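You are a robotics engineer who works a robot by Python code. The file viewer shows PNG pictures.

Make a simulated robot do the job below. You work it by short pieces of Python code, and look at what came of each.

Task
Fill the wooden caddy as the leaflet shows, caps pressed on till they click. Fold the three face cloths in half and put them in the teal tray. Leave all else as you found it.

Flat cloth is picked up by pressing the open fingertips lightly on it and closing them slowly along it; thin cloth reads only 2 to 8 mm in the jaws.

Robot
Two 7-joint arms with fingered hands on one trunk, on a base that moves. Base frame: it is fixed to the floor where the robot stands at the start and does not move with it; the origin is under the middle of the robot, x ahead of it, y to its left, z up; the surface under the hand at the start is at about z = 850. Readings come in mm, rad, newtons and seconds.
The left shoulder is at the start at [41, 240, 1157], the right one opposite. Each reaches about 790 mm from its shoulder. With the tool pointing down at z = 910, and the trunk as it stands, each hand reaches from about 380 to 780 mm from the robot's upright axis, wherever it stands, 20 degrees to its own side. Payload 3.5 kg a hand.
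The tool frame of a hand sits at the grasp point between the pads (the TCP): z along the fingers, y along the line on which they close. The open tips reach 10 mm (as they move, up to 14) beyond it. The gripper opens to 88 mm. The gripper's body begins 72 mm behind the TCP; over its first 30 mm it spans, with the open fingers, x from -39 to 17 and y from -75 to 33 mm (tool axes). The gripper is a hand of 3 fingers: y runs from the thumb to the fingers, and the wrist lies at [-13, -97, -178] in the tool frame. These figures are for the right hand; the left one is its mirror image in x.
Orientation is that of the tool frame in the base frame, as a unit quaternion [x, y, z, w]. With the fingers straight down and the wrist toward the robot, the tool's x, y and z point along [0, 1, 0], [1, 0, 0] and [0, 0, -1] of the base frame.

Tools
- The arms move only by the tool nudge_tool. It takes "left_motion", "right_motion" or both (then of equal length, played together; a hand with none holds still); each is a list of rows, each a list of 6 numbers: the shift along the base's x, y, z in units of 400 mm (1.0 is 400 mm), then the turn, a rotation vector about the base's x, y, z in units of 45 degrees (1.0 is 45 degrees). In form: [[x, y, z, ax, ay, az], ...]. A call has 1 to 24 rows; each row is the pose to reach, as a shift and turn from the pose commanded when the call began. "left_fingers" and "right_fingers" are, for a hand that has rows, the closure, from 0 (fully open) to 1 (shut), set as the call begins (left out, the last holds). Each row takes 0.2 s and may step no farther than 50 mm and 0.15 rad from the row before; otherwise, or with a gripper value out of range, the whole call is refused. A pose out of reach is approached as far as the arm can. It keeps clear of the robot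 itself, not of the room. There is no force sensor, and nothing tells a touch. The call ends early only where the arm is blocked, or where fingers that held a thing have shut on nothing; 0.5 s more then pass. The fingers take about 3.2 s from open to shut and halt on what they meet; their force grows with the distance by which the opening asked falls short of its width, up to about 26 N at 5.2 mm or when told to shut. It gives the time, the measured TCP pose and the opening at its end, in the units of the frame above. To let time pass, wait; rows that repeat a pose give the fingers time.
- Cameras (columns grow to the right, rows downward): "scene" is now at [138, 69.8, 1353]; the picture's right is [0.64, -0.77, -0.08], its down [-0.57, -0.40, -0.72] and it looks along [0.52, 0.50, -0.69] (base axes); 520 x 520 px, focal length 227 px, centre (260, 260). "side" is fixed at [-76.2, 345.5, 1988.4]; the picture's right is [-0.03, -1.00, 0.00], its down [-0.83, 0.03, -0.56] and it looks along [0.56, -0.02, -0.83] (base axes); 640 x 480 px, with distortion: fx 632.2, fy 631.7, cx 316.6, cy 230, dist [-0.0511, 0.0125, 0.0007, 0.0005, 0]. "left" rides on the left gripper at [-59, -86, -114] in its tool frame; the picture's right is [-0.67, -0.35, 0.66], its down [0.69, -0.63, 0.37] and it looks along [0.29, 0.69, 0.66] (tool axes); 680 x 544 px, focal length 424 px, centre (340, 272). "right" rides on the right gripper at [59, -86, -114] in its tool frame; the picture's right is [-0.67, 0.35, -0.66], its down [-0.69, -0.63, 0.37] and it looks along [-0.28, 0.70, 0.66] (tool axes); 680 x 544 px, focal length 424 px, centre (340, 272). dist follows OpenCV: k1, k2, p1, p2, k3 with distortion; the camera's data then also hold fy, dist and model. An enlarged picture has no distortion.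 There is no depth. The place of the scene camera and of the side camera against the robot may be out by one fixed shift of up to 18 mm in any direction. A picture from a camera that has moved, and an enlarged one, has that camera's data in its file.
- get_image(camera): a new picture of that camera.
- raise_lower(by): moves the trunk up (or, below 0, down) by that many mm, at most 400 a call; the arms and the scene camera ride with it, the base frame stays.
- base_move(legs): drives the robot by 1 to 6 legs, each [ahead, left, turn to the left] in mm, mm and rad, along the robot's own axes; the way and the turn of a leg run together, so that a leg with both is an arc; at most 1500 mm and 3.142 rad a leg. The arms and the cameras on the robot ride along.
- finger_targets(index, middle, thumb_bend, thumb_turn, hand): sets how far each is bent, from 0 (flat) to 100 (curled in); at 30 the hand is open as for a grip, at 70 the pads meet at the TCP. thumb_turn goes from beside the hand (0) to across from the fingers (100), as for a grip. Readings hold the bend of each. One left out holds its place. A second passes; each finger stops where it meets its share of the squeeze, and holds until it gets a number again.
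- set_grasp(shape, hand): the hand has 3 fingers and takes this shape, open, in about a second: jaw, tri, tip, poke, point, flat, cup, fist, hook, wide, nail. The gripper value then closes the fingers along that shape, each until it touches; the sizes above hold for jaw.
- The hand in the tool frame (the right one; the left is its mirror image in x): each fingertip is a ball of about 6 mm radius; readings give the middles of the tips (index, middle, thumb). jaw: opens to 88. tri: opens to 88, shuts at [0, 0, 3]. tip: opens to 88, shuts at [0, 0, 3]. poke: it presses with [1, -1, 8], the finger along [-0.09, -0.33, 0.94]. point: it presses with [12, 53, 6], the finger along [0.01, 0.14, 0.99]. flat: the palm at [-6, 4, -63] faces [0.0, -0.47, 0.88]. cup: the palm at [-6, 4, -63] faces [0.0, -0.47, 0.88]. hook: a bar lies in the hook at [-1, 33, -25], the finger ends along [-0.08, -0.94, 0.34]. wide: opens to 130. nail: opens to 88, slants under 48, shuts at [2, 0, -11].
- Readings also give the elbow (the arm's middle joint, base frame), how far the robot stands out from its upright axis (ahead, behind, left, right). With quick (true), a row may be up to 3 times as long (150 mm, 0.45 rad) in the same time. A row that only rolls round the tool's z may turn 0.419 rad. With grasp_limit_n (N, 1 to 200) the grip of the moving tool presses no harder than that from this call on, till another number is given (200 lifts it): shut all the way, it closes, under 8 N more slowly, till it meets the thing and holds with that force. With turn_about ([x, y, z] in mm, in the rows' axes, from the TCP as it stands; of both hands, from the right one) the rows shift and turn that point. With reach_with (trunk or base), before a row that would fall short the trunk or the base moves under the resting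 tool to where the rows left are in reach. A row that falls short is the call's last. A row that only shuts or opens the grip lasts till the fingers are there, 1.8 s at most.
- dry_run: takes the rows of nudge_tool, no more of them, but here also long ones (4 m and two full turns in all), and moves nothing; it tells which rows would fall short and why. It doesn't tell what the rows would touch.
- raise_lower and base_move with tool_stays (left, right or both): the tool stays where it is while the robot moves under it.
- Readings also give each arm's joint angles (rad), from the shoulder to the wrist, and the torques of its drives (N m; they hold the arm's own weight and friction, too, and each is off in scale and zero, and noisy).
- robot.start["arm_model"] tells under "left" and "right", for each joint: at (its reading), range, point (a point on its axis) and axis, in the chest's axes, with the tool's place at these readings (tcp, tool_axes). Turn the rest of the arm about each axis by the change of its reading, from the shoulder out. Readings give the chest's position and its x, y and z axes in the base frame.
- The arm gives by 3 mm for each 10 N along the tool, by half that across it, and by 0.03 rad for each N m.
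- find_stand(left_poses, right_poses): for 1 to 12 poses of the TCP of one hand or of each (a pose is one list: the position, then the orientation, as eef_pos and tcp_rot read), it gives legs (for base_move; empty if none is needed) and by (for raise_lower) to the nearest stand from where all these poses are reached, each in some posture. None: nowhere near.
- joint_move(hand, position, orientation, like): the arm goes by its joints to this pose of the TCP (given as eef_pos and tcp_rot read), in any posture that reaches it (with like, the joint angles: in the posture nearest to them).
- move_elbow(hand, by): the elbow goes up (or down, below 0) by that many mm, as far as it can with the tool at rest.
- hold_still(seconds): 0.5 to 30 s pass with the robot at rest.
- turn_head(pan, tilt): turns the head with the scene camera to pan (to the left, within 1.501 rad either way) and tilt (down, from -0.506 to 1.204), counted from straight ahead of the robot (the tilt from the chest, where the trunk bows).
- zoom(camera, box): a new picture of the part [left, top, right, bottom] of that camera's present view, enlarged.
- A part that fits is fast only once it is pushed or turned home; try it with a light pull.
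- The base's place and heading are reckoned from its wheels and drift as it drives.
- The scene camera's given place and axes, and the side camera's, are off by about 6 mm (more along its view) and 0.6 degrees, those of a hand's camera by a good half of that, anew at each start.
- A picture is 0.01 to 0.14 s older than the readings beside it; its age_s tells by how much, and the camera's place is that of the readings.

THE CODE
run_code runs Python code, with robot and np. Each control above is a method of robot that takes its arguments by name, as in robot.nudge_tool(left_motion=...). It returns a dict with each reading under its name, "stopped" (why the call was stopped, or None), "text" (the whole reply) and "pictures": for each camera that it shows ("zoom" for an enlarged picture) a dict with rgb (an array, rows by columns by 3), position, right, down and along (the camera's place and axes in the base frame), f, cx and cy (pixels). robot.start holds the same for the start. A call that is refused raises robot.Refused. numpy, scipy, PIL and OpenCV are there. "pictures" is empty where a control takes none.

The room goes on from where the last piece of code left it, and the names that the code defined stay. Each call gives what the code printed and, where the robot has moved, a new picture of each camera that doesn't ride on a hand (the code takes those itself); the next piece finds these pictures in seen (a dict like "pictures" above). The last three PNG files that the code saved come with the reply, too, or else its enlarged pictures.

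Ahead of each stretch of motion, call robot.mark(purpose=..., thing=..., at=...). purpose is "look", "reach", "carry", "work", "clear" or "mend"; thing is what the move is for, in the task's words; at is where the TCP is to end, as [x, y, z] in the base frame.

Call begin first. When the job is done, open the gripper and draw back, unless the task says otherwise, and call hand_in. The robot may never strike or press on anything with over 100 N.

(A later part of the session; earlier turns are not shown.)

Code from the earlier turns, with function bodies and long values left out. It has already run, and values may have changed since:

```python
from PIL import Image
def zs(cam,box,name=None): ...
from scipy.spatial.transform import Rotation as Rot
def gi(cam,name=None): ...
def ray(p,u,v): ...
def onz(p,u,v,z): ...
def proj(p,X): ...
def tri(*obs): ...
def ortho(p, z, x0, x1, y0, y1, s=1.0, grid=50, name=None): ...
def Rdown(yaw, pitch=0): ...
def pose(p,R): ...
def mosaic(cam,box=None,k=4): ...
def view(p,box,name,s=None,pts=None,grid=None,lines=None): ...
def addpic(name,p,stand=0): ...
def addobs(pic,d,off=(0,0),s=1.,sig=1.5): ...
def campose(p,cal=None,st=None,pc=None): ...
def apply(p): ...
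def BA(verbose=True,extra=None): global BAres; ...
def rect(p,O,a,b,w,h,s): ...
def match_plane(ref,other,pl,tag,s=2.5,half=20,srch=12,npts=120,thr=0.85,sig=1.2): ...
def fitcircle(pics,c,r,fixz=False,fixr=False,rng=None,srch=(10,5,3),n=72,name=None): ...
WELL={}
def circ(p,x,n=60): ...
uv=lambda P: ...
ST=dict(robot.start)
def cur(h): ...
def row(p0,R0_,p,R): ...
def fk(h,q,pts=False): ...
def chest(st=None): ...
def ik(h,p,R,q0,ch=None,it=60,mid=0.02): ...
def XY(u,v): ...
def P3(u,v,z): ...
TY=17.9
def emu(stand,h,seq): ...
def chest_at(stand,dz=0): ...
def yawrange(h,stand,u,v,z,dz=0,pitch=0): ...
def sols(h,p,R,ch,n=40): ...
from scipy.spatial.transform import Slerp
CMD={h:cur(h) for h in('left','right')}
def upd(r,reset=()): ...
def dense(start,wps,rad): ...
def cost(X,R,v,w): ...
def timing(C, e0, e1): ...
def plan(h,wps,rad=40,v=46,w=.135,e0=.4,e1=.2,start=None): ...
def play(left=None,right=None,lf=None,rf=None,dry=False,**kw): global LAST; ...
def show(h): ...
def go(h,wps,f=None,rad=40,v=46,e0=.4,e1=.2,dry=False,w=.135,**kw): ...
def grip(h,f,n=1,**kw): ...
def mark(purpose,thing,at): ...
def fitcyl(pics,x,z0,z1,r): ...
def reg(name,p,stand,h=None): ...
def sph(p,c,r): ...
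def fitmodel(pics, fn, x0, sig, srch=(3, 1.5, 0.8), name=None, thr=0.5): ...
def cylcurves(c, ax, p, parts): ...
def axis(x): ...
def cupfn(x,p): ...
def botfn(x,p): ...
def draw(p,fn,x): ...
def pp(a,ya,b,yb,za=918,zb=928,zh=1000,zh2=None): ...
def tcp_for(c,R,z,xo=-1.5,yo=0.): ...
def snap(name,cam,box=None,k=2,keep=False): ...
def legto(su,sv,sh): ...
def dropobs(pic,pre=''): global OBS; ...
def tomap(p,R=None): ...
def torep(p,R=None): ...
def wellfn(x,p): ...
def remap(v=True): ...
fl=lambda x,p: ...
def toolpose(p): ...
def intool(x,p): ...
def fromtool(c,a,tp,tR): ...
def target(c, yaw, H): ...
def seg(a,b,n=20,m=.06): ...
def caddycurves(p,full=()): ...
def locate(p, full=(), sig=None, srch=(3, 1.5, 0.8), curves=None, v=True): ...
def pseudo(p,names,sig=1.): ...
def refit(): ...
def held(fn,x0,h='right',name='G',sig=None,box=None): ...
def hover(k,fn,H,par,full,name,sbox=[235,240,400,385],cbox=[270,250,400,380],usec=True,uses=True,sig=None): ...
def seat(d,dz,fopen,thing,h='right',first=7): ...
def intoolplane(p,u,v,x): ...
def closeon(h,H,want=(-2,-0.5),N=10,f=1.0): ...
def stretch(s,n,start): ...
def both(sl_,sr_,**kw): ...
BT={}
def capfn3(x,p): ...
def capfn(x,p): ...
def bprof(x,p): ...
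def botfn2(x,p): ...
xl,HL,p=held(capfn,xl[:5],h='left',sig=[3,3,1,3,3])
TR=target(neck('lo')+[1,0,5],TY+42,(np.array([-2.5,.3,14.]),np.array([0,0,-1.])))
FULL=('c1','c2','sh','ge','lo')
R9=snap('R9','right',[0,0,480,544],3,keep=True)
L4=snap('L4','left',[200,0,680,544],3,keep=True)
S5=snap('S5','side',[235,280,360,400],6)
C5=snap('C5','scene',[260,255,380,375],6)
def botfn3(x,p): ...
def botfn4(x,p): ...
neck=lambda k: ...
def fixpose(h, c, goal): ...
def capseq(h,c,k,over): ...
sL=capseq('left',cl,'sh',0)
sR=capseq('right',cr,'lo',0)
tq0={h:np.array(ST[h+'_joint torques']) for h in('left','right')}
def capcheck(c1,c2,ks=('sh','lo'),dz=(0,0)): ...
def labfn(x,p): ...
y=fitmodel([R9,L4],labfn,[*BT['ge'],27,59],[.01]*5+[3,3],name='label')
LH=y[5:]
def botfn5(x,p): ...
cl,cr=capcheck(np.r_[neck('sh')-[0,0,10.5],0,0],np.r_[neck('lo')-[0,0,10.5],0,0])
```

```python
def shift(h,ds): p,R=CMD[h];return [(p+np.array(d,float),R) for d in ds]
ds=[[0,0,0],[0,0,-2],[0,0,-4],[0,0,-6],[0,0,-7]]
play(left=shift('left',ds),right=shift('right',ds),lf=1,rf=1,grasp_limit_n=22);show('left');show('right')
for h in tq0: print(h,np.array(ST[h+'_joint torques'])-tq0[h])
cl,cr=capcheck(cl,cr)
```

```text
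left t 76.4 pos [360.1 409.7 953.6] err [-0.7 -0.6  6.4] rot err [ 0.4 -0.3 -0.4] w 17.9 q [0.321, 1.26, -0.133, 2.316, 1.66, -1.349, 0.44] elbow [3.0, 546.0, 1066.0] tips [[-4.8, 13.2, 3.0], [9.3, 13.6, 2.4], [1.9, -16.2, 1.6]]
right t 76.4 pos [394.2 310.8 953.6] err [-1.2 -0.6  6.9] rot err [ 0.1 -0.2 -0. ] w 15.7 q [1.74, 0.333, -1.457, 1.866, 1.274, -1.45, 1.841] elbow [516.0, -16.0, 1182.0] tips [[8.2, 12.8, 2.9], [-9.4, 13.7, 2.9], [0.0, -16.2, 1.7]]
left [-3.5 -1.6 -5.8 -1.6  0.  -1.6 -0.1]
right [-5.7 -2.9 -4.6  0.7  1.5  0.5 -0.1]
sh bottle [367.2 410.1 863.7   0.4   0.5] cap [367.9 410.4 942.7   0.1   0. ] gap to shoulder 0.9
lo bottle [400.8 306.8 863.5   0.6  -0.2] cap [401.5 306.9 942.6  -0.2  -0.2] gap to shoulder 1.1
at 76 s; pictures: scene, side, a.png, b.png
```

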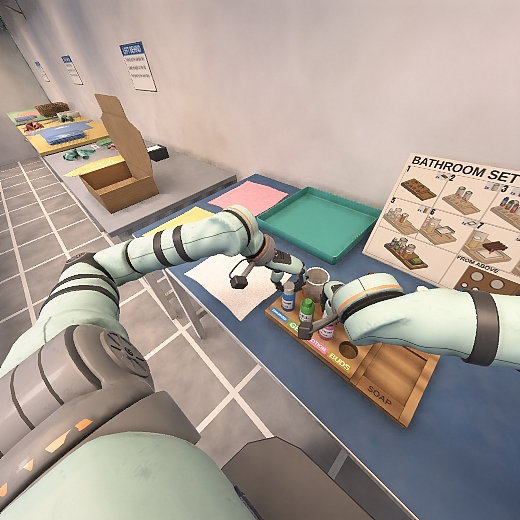

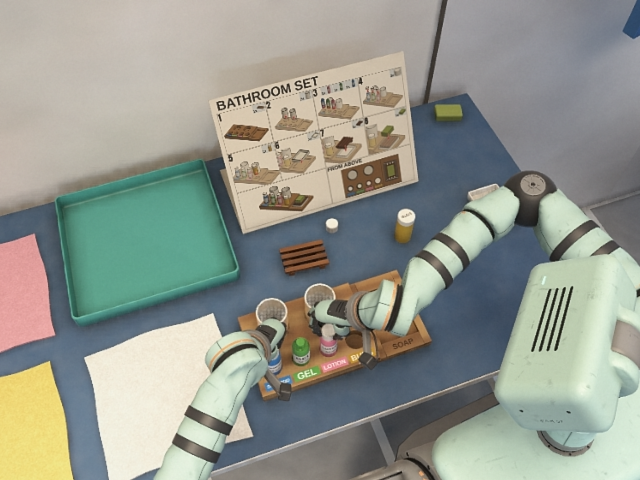

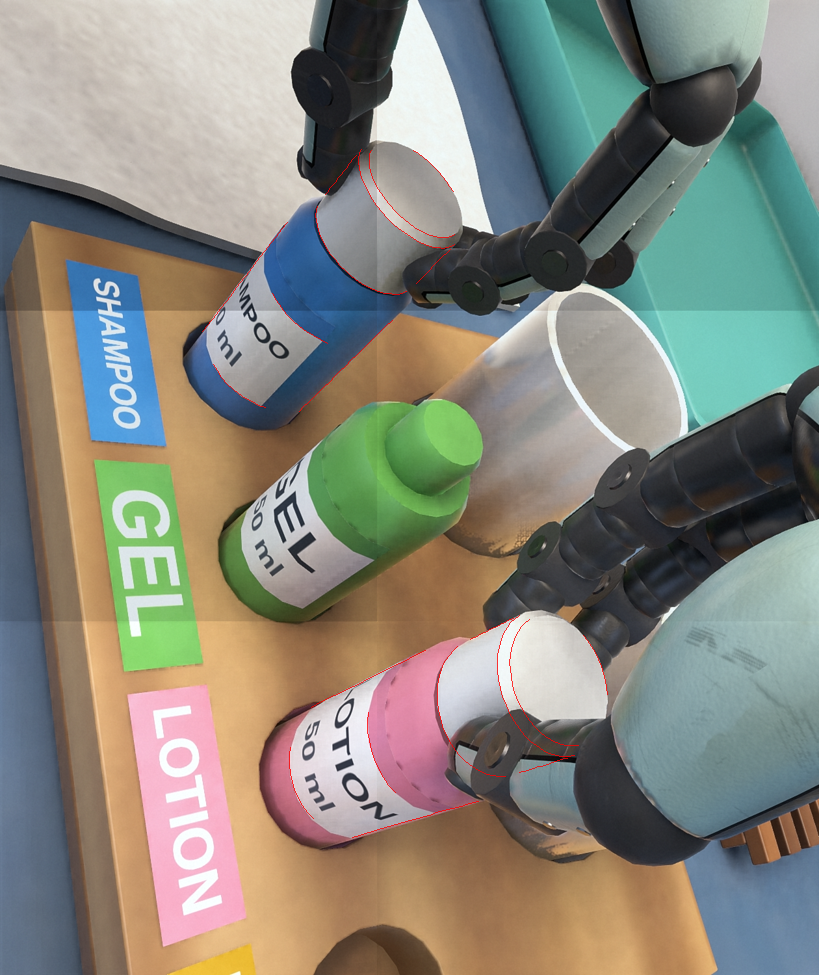

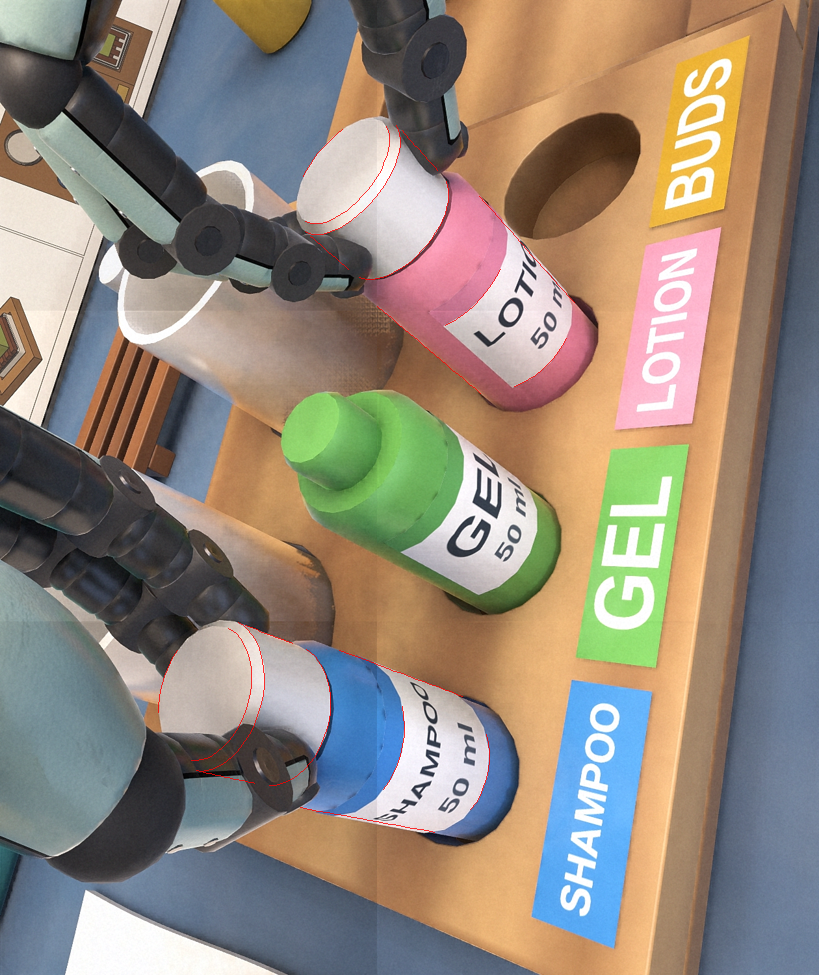

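```python
ds=[[0,0,-2],[0,0,-4],[0,0,-5.5]]
play(left=shift('left',ds),right=shift('right',ds),lf=1,rf=1,grasp_limit_n=26);show('left');show('right')
for h in tq0: print(h,np.array(ST[h+'_joint torques'])-tq0[h])
cl,cr=capcheck(cl,cr)
```

```text
STOPPED: stopped in row 3 (left hand): the held thing left the tool; the commanded pose is now the measured one
time_s: 77.9
left_eef_pos: [360.1, 409.1, 942.6]
left_tcp_rot: [0.828, 0.56, 0.03, -0.004]
left_gripper_width: 6.2
left_shape: jaw
left_bend: [71.0, 70.0, 67.0, 100.0]
left_fingertips: [[-5.2, 4.9, 1.5], [9.7, 6.7, 2.1], [-1.9, -2.9, -0.2]]
left_joint angles: [0.305, 1.244, -0.147, 2.32, 1.63, -1.342, 0.436]
left_joint torques: [3.38, 7.83, 4.53, 0.22, -0.76, -0.66, -0.15]
left_elbow: [1.0, 544.0, 1060.0]
right_eef_pos: [394.7, 313.0, 945.3]
right_tcp_rot: [0.253, 0.967, 0.019, 0.012]
right_gripper_width: 5.8
right_shape: jaw
right_bend: [70.0, 70.0, 66.0, 100.0]
right_fingertips: [[4.7, 5.8, 2.9], [-8.8, 5.6, 1.5], [1.8, -2.6, -0.8]]
right_joint angles: [1.728, 0.326, -1.468, 1.862, 1.257, -1.447, 1.847]
right_joint torques: [10.98, 3.84, 2.46, 0.5, 0.63, -0.35, -0.18]
right_elbow: [515.0, -15.0, 1177.0]
left joints allow a turn about the tool's z of: [3.665, -1.047]
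right joints allow a turn about the tool's z of: [1.047, -2.618]
trunk travel left (down, up): [-235.0, 220.0]
robot x, y, heading: [97.6, 21.4, 0.409]
stands out: [440.0, 260.0, 600.0, 300.0]
chest position: [105.2, 24.5, 1158.0]
chest axes: [[0.9082, 0.3975, -0.1307], [-0.4012, 0.916, -0.0016], [0.1191, 0.0539, 0.9914]]
head pan, tilt: [0.698, 0.667]
stopped in row 3 (left hand): the held thing left the tool; the commanded pose is now the measured one
left t 77.9 pos [360.1 409.1 942.6] err [0. 0. 0.] rot err [0. 0. 0.] w 6.2 q [0.305, 1.244, -0.147, 2.32, 1.63, -1.342, 0.436] elbow [1.0, 544.0, 1060.0] tips [[-5.2, 4.9, 1.5], [9.7, 6.7, 2.1], [-1.9, -2.9, -0.2]]
right t 77.9 pos [394.7 313.  945.3] err [0. 0. 0.] rot err [0. 0. 0.] w 5.8 q [1.728, 0.326, -1.468, 1.862, 1.257, -1.447, 1.847] elbow [515.0, -15.0, 1177.0] tips [[4.7, 5.8, 2.9], [-8.8, 5.6, 1.5], [1.8, -2.6, -0.8]]
left [-0.7  0.2 -0.7 -0.9 -0.8 -1.1 -0.1]
right [-1.8  0.1 -2.5  0.9  0.9 -0.4 -0.2]
sh bottle [368.4 410.5 862.4  -0.2   0.5] cap [369.6 411.5 943.7  -6.   -2.2] gap to shoulder 3.2
lo bottle [401.1 305.9 862.8   1.4  -0.5] cap [401.8 307.3 943.4  -0.9  -1.2] gap to shoulder 2.4
at 78 s; pictures: scene, side, a.png, b.png
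```

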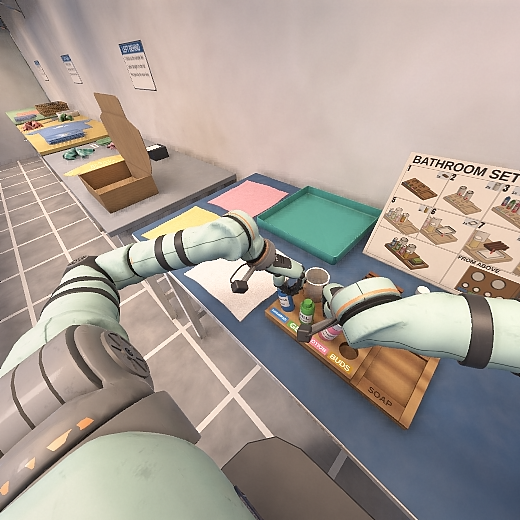

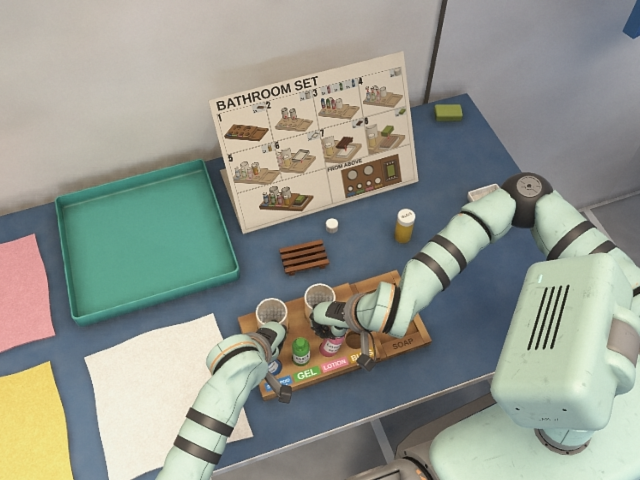

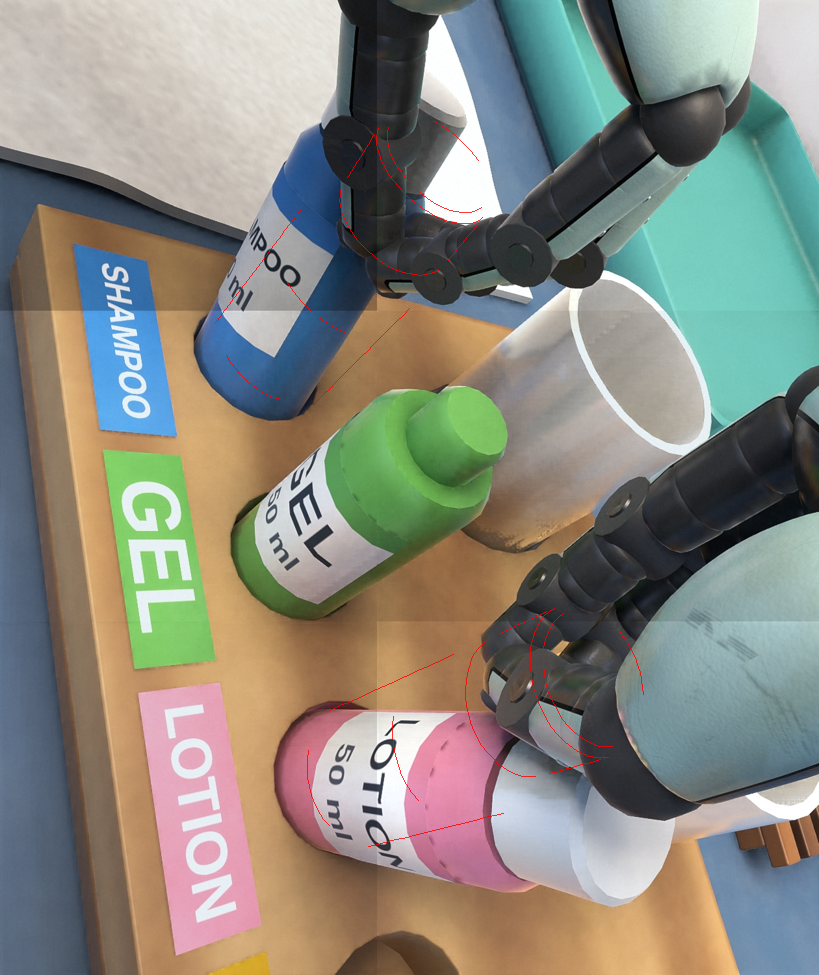

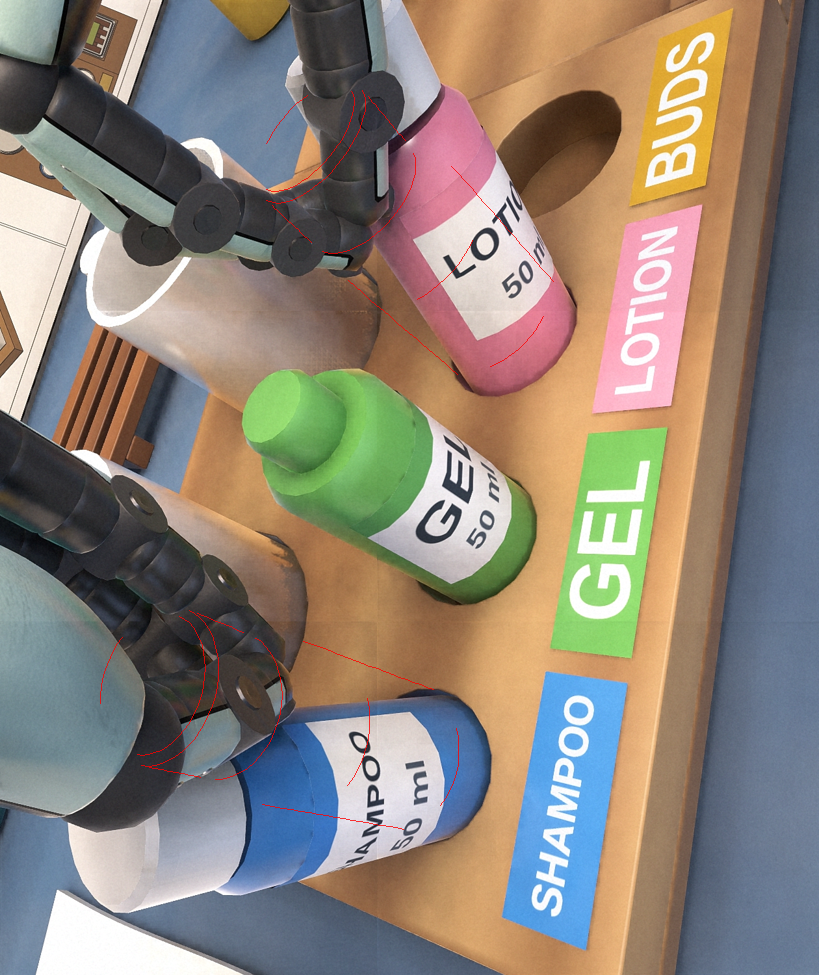

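```python
Rr=snap('Rx','right',[60,0,480,500],3);Ll=snap('Lx','left',[220,0,640,500],3);Sx=snap('Sx','side',[235,280,360,400],6);Cx=snap('Cx','scene',[260,255,380,375],6)
for p in(Rr,Ll,Cx): locate(p,full=FULL)
print(tri((Rr,625/.65,830/.65),(Ll,365/.65,20/.65)),tri((Rr,425/.65,95/.65),(Ll,95/.65,835/.65)))
def search(pics,k,dirs):
    best=[]
    for tx,ty in dirs:
        a=axis([0,0,0,tx,ty]);x0=np.r_[np.r_[WELL[k][:2],877]-a*11,tx,ty]
        best.append(fitmodel(pics,botfn5,x0,[3,3,4,4,4],srch=(4,2,1,.5),name=k))
    return best
bl=search([Rr,Ll],'sh',[(7,15)])[0];bp=search([Rr,Ll],'lo',[(14,-8)])[0]
view(Rr,[0,0,1260,1500],'a.png',s=.65,lines=draw(Rr,botfn5,bl)+draw(Rr,botfn5,bp))
Image.fromarray(np.hstack([Sx['rgb'],Cx['rgb']])).save('c.png')
```

```text
Rx [ 0.   0.5  0.2 -0.6 -2.1 -0.7] [('Rx', 245, 0.13, -0.03)]
Lx [ 0.2  0.5  0.4  0.  -1.4  0.2] [('Lx', 320, 0.12, 0.02)]
Cx [-0.1  0.3  0.2  0.4 -2.2 -0.2] [('Cx', 274, 0.12, -0.01)]
(array([402.4, 281.2, 963.1]), [1.5, 1.5]) (array([367.2, 439.1, 958. ]), [0.6, 0.6])
sh [361.  407.  865.1   9.2  17. ] [('Rx', 22, 0.25, 0.03), ('Lx', 41, 0.16, 0.0)]
lo [399.7 304.6 865.1  11.1  -4.6] [('Rx', 27, 0.18, -0.03), ('Lx', 30, 0.13, 0.01)]
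at 78 s; pictures: a.png, c.png
```

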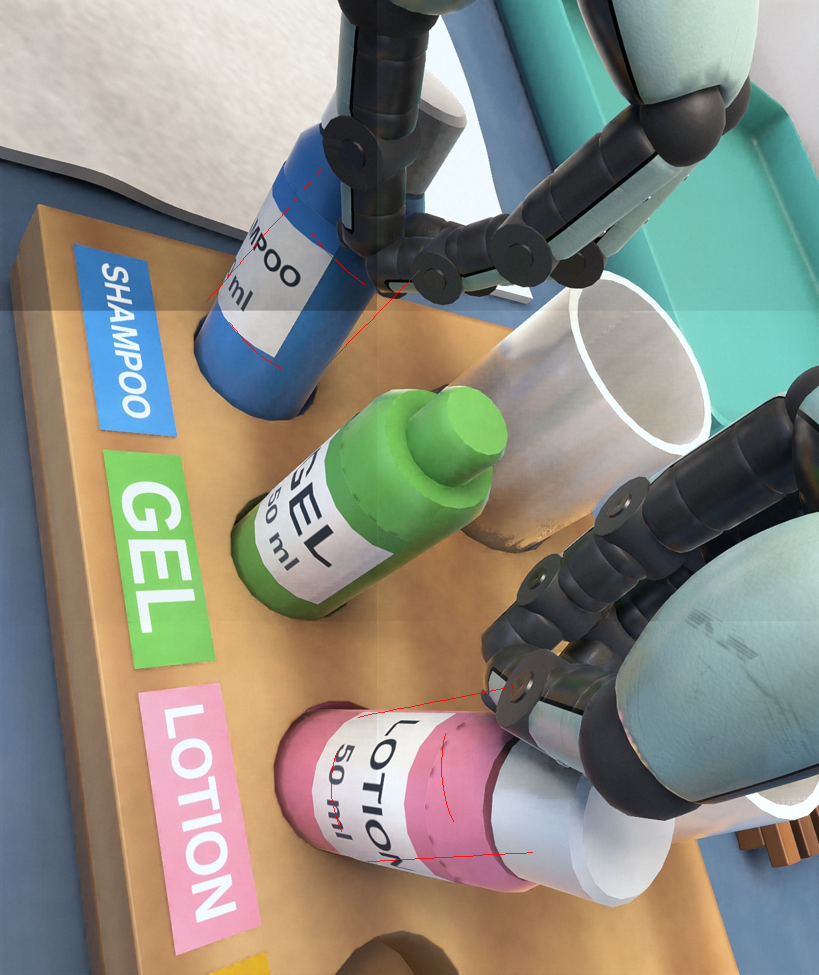

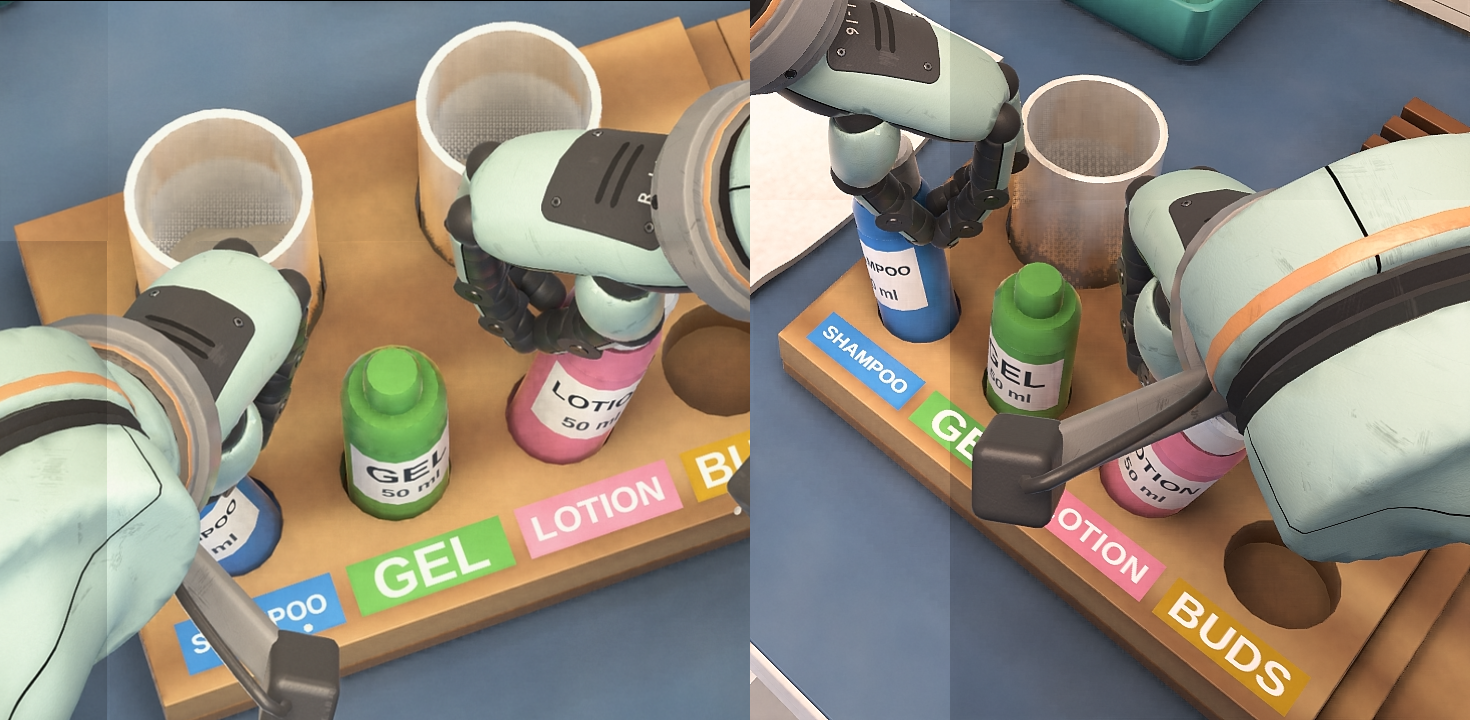

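```python
mark('mend','leaning bottles',CMD['right'][0]+[0,4,36])
def ease(h,s,up):
    p,R=CMD[h];R2=Rdown(TY+(42 if h=='right' else -40));R2=torep(p,R2)[1]
    return plan(h,[(p+[0,7*s,5],R),(p+[0,8*s,up*.6],R2),(p+[0,4*s,up],R2)],rad=5,v=6,e0=.5,e1=.6)
both(ease('left',-1,38),ease('right',1,36),grasp_limit_n=10)
Rr=snap('Rx','right',[60,0,480,500],3);Ll=snap('Lx','left',[220,0,640,500],3)
view(Rr,[0,0,1260,1500],'a.png',s=.65);view(Ll,[0,0,1260,1500],'b.png',s=.65)
```

```text
STOPPED: stopped in row 6 (left hand): the held thing left the tool; the commanded pose is now the measured one
time_s: 79.4
left_eef_pos: [360.4, 402.6, 965.2]
left_tcp_rot: [0.826, 0.564, 0.004, -0.002]
left_gripper_width: 0.0
left_shape: jaw
left_bend: [70.0, 71.0, 71.0, 100.0]
left_fingertips: [[-4.0, 4.4, 3.9], [9.4, 3.2, 2.9], [0.3, -5.2, 2.0]]
left_joint angles: [0.4, 1.302, -0.168, 2.318, 1.749, -1.382, 0.515]
left_joint torques: [4.59, 7.13, 5.23, 0.69, -0.11, 0.5, -0.08]
left_elbow: [13.0, 552.0, 1082.0]
right_eef_pos: [394.1, 319.2, 965.6]
right_tcp_rot: [0.254, 0.967, 0.002, 0.0]
right_gripper_width: 0.0
right_shape: jaw
right_bend: [70.0, 71.0, 70.0, 100.0]
right_fingertips: [[5.5, 3.4, 4.4], [-9.3, 2.0, 2.6], [-0.4, -5.1, 1.4]]
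right_joint angles: [1.772, 0.325, -1.426, 1.82, 1.368, -1.443, 1.791]
right_joint torques: [13.8, 3.43, 5.14, -0.65, -0.26, 0.03, -0.06]
right_elbow: [513.0, -11.0, 1191.0]
left joints allow a turn about the tool's z of: [1.745, -1.396]
right joints allow a turn about the tool's z of: [0.873, -2.443]
trunk travel left (down, up): [-235.0, 220.0]
robot x, y, heading: [97.6, 21.4, 0.407]
stands out: [440.0, 260.0, 600.0, 300.0]
chest position: [105.7, 24.8, 1158.0]
chest axes: [[0.9082, 0.3975, -0.1312], [-0.4011, 0.916, -0.0016], [0.1195, 0.0541, 0.9914]]
head pan, tilt: [0.698, 0.667]
stopped in row 6 (left hand): the held thing left the tool; the commanded pose is now the measured one
left t 79.4 pos [360.4 402.6 965.2] err [0. 0. 0.] rot err [0. 0. 0.] w 0.0 q [0.4, 1.302, -0.168, 2.318, 1.749, -1.382, 0.515] elbow [13.0, 552.0, 1082.0] tips [[-4.0, 4.4, 3.9], [9.4, 3.2, 2.9], [0.3, -5.2, 2.0]]
right t 79.4 pos [394.1 319.2 965.6] err [0. 0. 0.] rot err [0. 0. 0.] w 0.0 q [1.772, 0.325, -1.426, 1.82, 1.368, -1.443, 1.791] elbow [513.0, -11.0, 1191.0] tips [[5.5, 3.4, 4.4], [-9.3, 2.0, 2.6], [-0.4, -5.1, 1.4]]
at 80 s; pictures: scene, side, a.png, b.png
```

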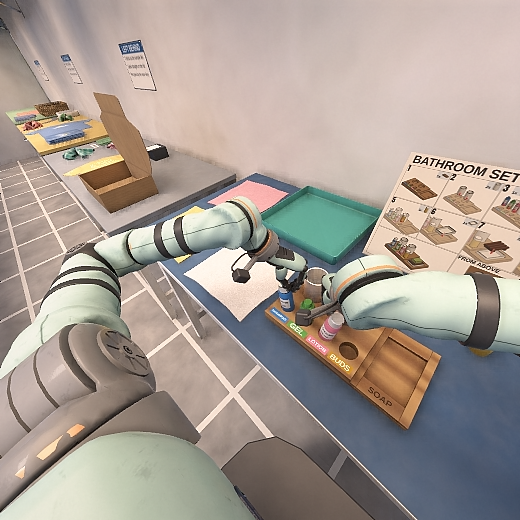

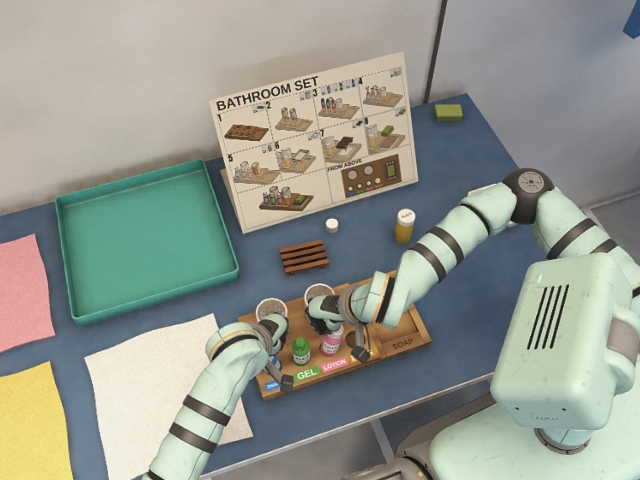

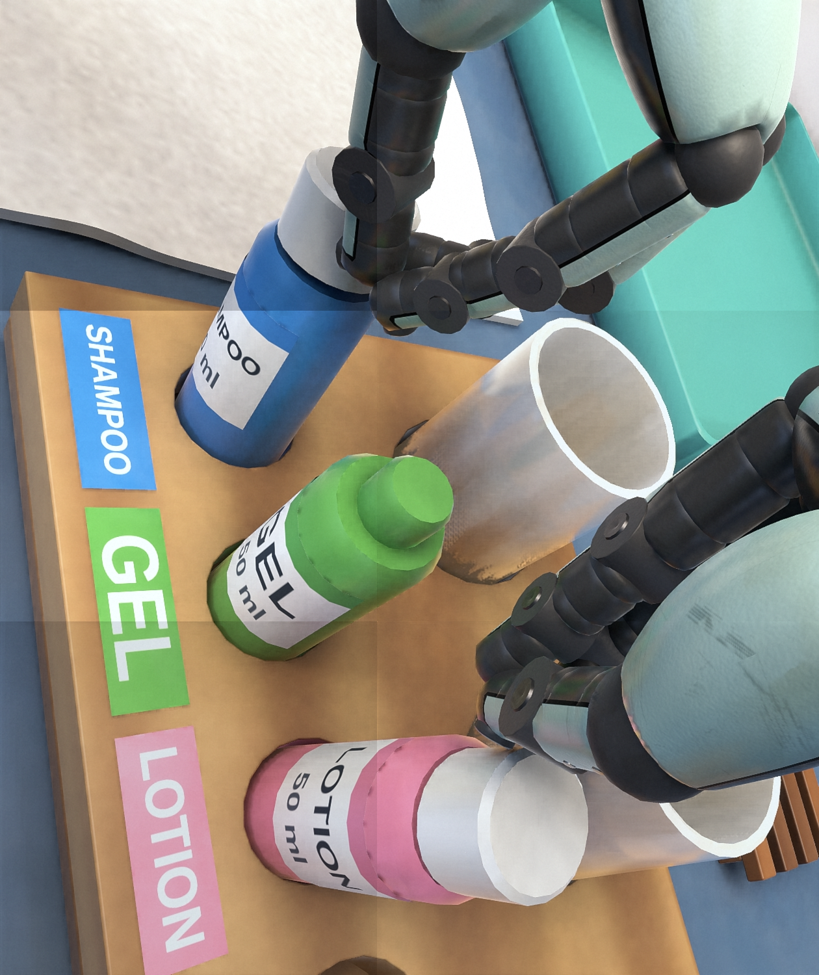

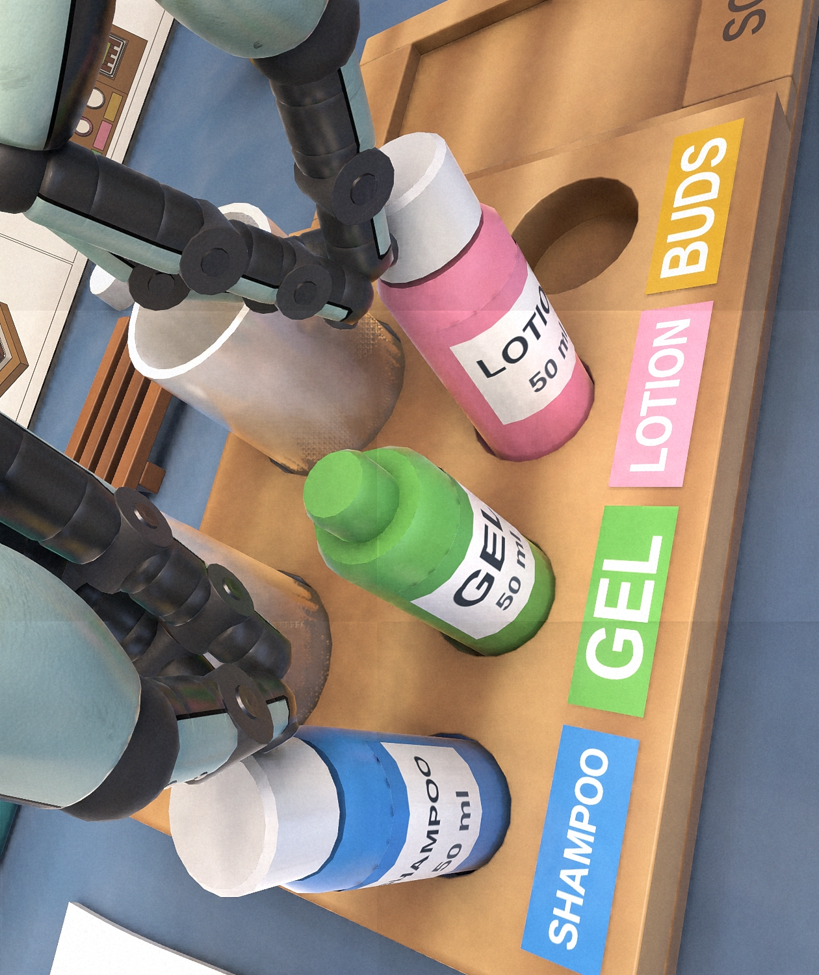

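```python
Sx=snap('Sx','side',[235,280,360,400],6);Cx=snap('Cx','scene',[260,255,380,375],6)
for p in(Rr,Ll,Cx): locate(p,full=FULL)
tp=tri((Rr,540/.65,828/.65),(Ll,400/.65,185/.65));tb=tri((Rr,360/.65,190/.65),(Ll,212/.65,822/.65));print(tp,tb)
def fitboth(pics,k,top,v=True):
    w=np.r_[WELL[k][:2],876];a=(top-w)/np.linalg.norm(top-w);t=np.degrees(np.arctan(a[:2]/a[2]))
    c=fitmodel(pics,capfn,np.r_[top-a*19,t],[3,3,3,4,4],srch=(3,1.5,.6),thr=.3,name='cap' if v else None)
    top=c[:3]+axis(c)*10;a=(top-w)/np.linalg.norm(top-w);t=np.degrees(np.arctan(a[:2]/a[2]))
    b=fitmodel(pics,botfn5,np.r_[top-a*89.5,t],[2,2,3,2,2],srch=(3,1.5,.6),name=k if v else None)
    print(k,'gap %.2f'%((c[:3]-b[:3])@axis(b)-78.1),'bottle',b,'cap',c);return b,c
bp,cp=fitboth([Rr,Ll,Sx],'lo',tp[0]);bl,cl=fitboth([Rr,Ll,Cx],'sh',tb[0])
ls=lambda p:draw(p,botfn5,bl)+draw(p,botfn5,bp)+draw(p,capfn,cl)+draw(p,capfn,cp)
view(Rr,[0,0,1260,1500],'a.png',s=.65,lines=ls(Rr));view(Ll,[0,0,1260,1500],'b.png',s=.65,lines=ls(Ll))
Image.fromarray(np.hstack([Sx['rgb'],Cx['rgb']])).save('c.png')
```

```text
Rx [ 0.1  0.3  0.  -0.5 -2.2 -1.3] [('Rx', 221, 0.13, -0.02)]
Lx [ 0.4  0.5  0.3 -0.7 -0.1  0. ] [('Lx', 314, 0.11, 0.01)]
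Cx [ 0.3  0.3 -0.8  3.6  2.8  2.6] [('Cx', 282, 0.11, -0.0)]
(array([406.3, 291.6, 958.7]), [1.6, 1.6]) (array([361.1, 423.8, 961.1]), [1.2, 1.2])
cap [404.8 295.3 944.3  -4.5  -9.4] [('Rx', 110, 0.14, 0.02), ('Lx', 103, 0.24, 0.01), ('Sx', 95, 0.17, 0.08)]
lo [399.3 308.4 865.6   3.6  -9.2] [('Rx', 50, 0.09, 0.01), ('Lx', 52, 0.09, -0.05), ('Sx', 55, 0.15, 0.08)]
lo gap 1.90 bottle [399.3 308.4 865.6   3.6  -9.2] cap [404.8 295.3 944.3  -4.5  -9.4]
cap [362.8 418.9 944.6  -6.2  12. ] [('Rx', 93, 0.14, -0.03), ('Lx', 117, 0.09, 0.05), ('Cx', 106, 0.27, -0.03)]
sh [368.  409.3 865.6  -3.9   7.1] [('Rx', 49, 0.19, 0.15), ('Lx', 56, 0.06, -0.01), ('Cx', 54, 0.13, -0.08)]
sh gap 1.63 bottle [368.  409.3 865.6  -3.9   7.1] cap [362.8 418.9 944.6  -6.2  12. ]
at 80 s; pictures: a.png, b.png, c.png
```

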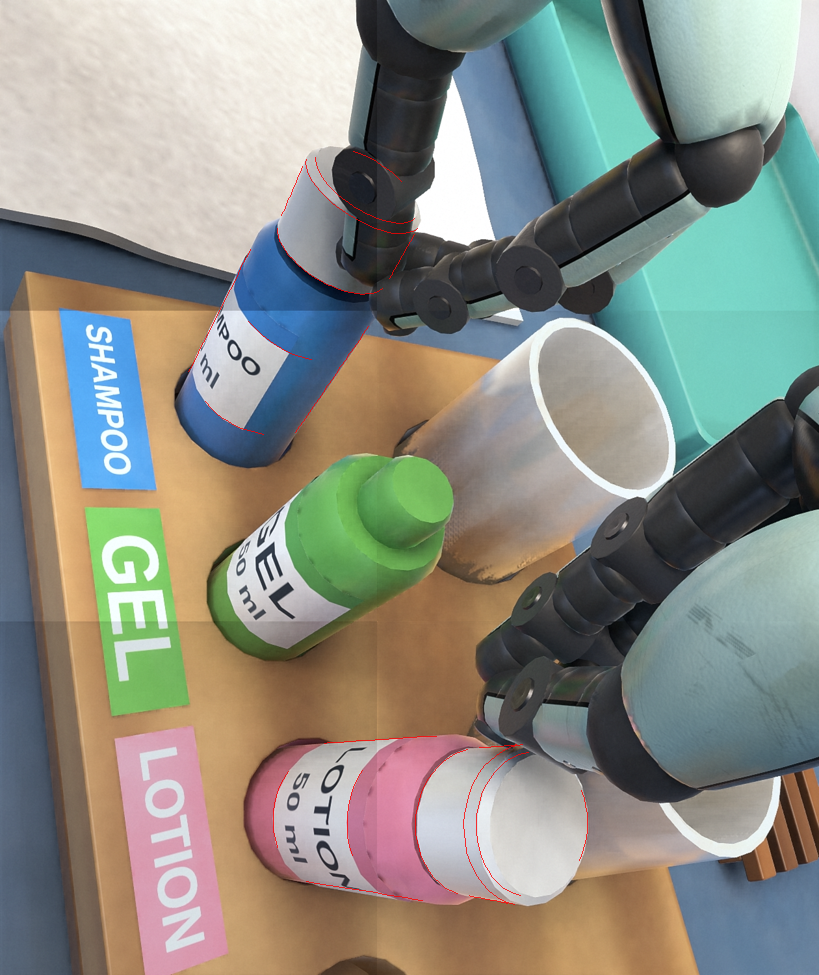

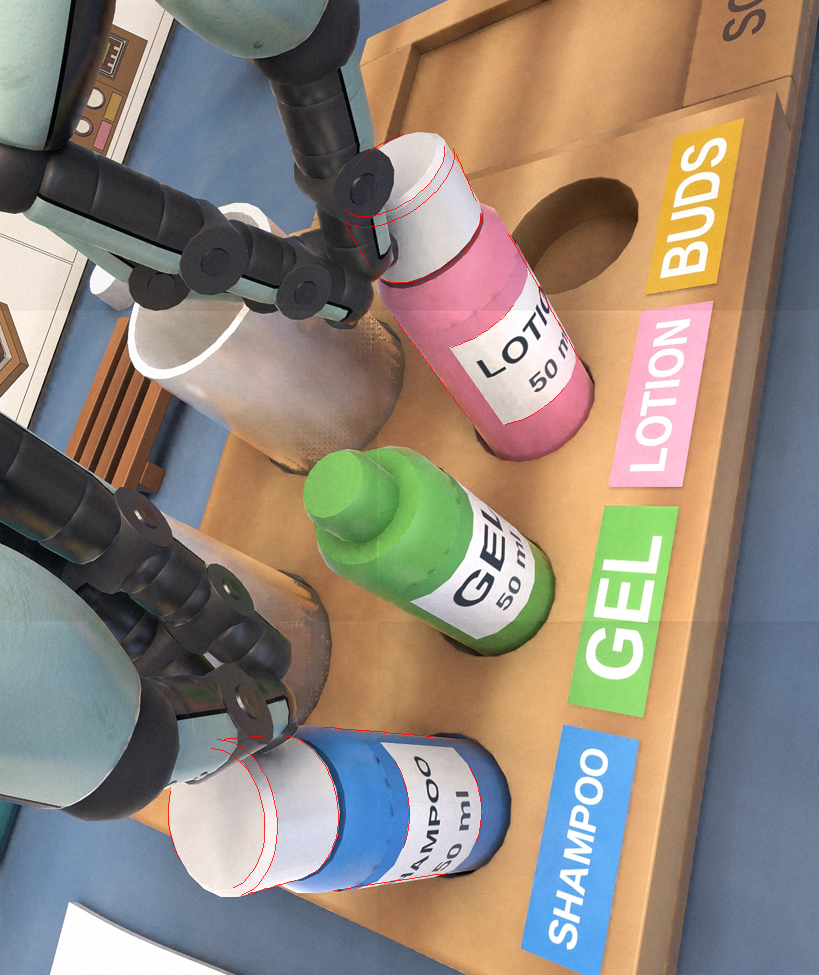

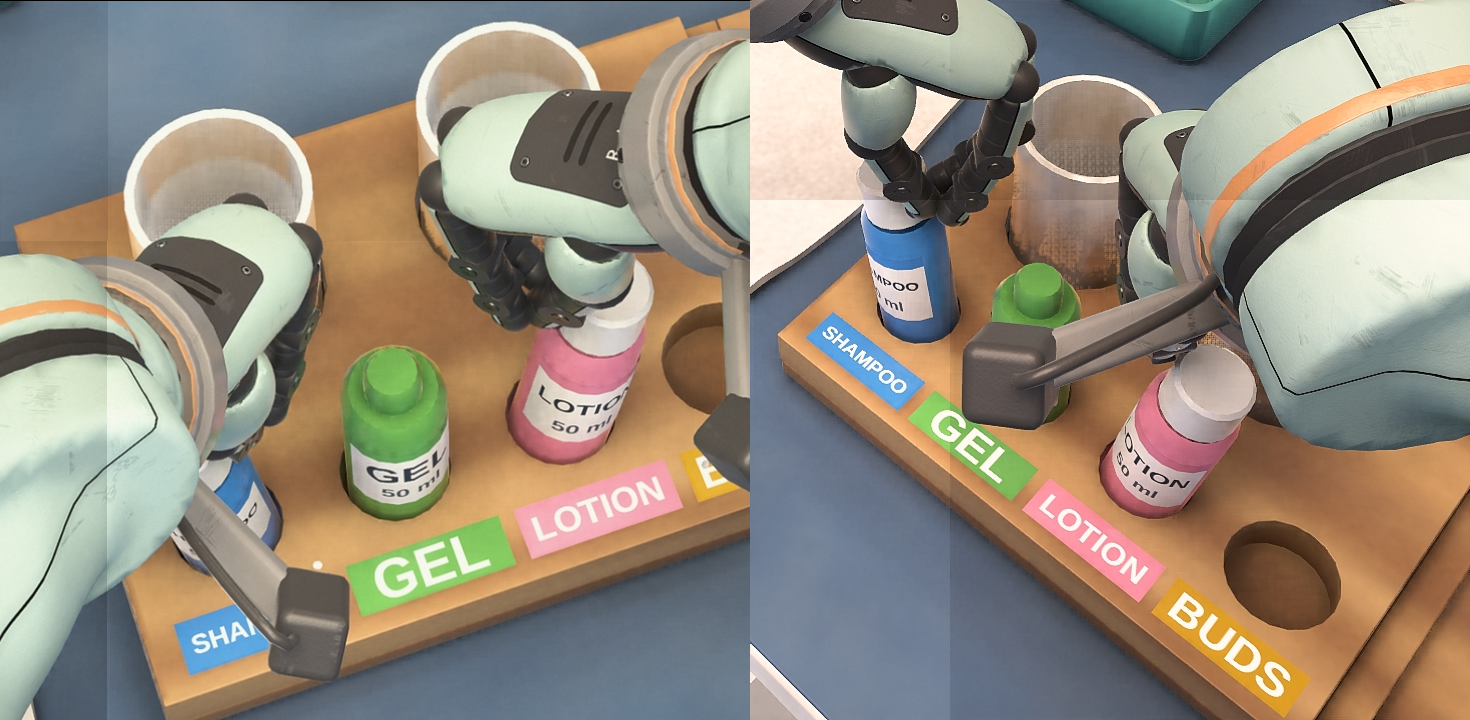

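```python
def tiltto(a): 
    ax=np.cross([0,0,1.],a);return Rot.from_rotvec(ax/np.linalg.norm(ax)*np.arcsin(np.linalg.norm(ax)))
YW={'left':TY-40,'right':TY+42};XO={'left':1.0,'right':-1.0}
def cappose(h,b,up=0):
    a=axis(b) if np.hypot(*b[3:5])>1e-6 else np.array([0,0,1.]);R=(tiltto(a) if a[2]<1 else Rot.identity())*Rdown(YW[h])
    return torep(b[:3]+a*(79.4+up)-R.apply([XO[h],-.5,14]),R)
def lin(A,B,n):
    sl=Slerp([0,1],Rot.concatenate([A[1],B[1]]));t=(1-np.cos(np.pi*np.arange(1,n+1)/n))/2
    return [(A[0]+(B[0]-A[0])*s,sl(s)) for s in t]
BB={'left':bl,'right':bp}
mark('mend','leaning bottles',cappose('right',bp)[0])
play(left=shift('left',[[0,-1,8],[0,0,15]]),right=shift('right',[[0,0,8],[0,0,15]]))
sq={h:lin(CMD[h],cappose(h,BB[h],23),7)+lin(cappose(h,BB[h],23),cappose(h,BB[h]),5) for h in BB}
t=play(**sq,dry=True);print(t);assert 'every row' in t
play(**sq,lf=.45,rf=.45);show('left');show('right')
Rr=snap('Rx','right',[60,0,480,500],3);Ll=snap('Lx','left',[220,0,640,500],3)
for p in(Rr,Ll): locate(p,full=FULL)
bp,cp=fitboth([Rr,Ll],'lo',bp[:3]+axis(bp)*98.5,False);bl,cl=fitboth([Rr,Ll],'sh',bl[:3]+axis(bl)*98.5,False)
print(intool(cp,Rr)[0],intool(cl,Ll)[0])
view(Rr,[0,0,1260,1500],'a.png',s=.65,lines=ls(Rr));view(Ll,[0,0,1260,1500],'b.png',s=.65,lines=ls(Ll))
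```

```text
every row is in reach
left fingertips at the last pose, as now bent (base frame): [[357.0, 415.0, 956.0], [361.0, 429.0, 954.0], [351.0, 423.0, 955.0]]
right fingertips at the last pose, as now bent (base frame): [[397.0, 303.0, 955.0], [408.0, 295.0, 954.0], [397.0, 293.0, 955.0]]
left t 83.9 pos [355.5 421.5 958.1] err [-0.1 -0.5 -0.1] rot err [-0.   0.1 -0. ] w 47.2 q [0.202, 1.253, 0.002, 2.231, 1.845, -1.26, 0.276] elbow [-19.0, 540.0, 1061.0] tips [[-4.8, 30.3, 3.9], [8.6, 30.4, 2.7], [-0.5, -30.6, 1.8]]
right t 83.9 pos [399.8 297.1 957.5] err [-0.1 -0.1 -0.3] rot err [ 0.1 -0.3 -0. ] w 47.7 q [1.625, 0.456, -1.405, 1.997, 1.131, -1.36, 1.861] elbow [536.0, -57.0, 1158.0] tips [[5.0, 30.2, 2.0], [-9.1, 30.1, 3.0], [0.6, -31.5, 2.2]]
Rx [ 0.2  0.5 -0.1 -0.5 -0.6  0.4] [('Rx', 240, 0.15, -0.04)]
Lx [ 0.2  0.9  0.3 -0.6 -0.3 -0.4] [('Lx', 329, 0.12, 0.0)]
lo gap 3.17 bottle [402.2 310.1 864.5   2.1 -10.2] cap [404.9 295.9 944.4   3.  -11.8]
sh gap 1.07 bottle [371.5 408.1 866.   -8.    9.9] cap [361.7 421.4 943.4  -1.2   5.9]
[-1.2  0.8 13.3] [ 4.2 -2.4 13.9]
at 84 s; pictures: scene, side, a.png, b.png
```

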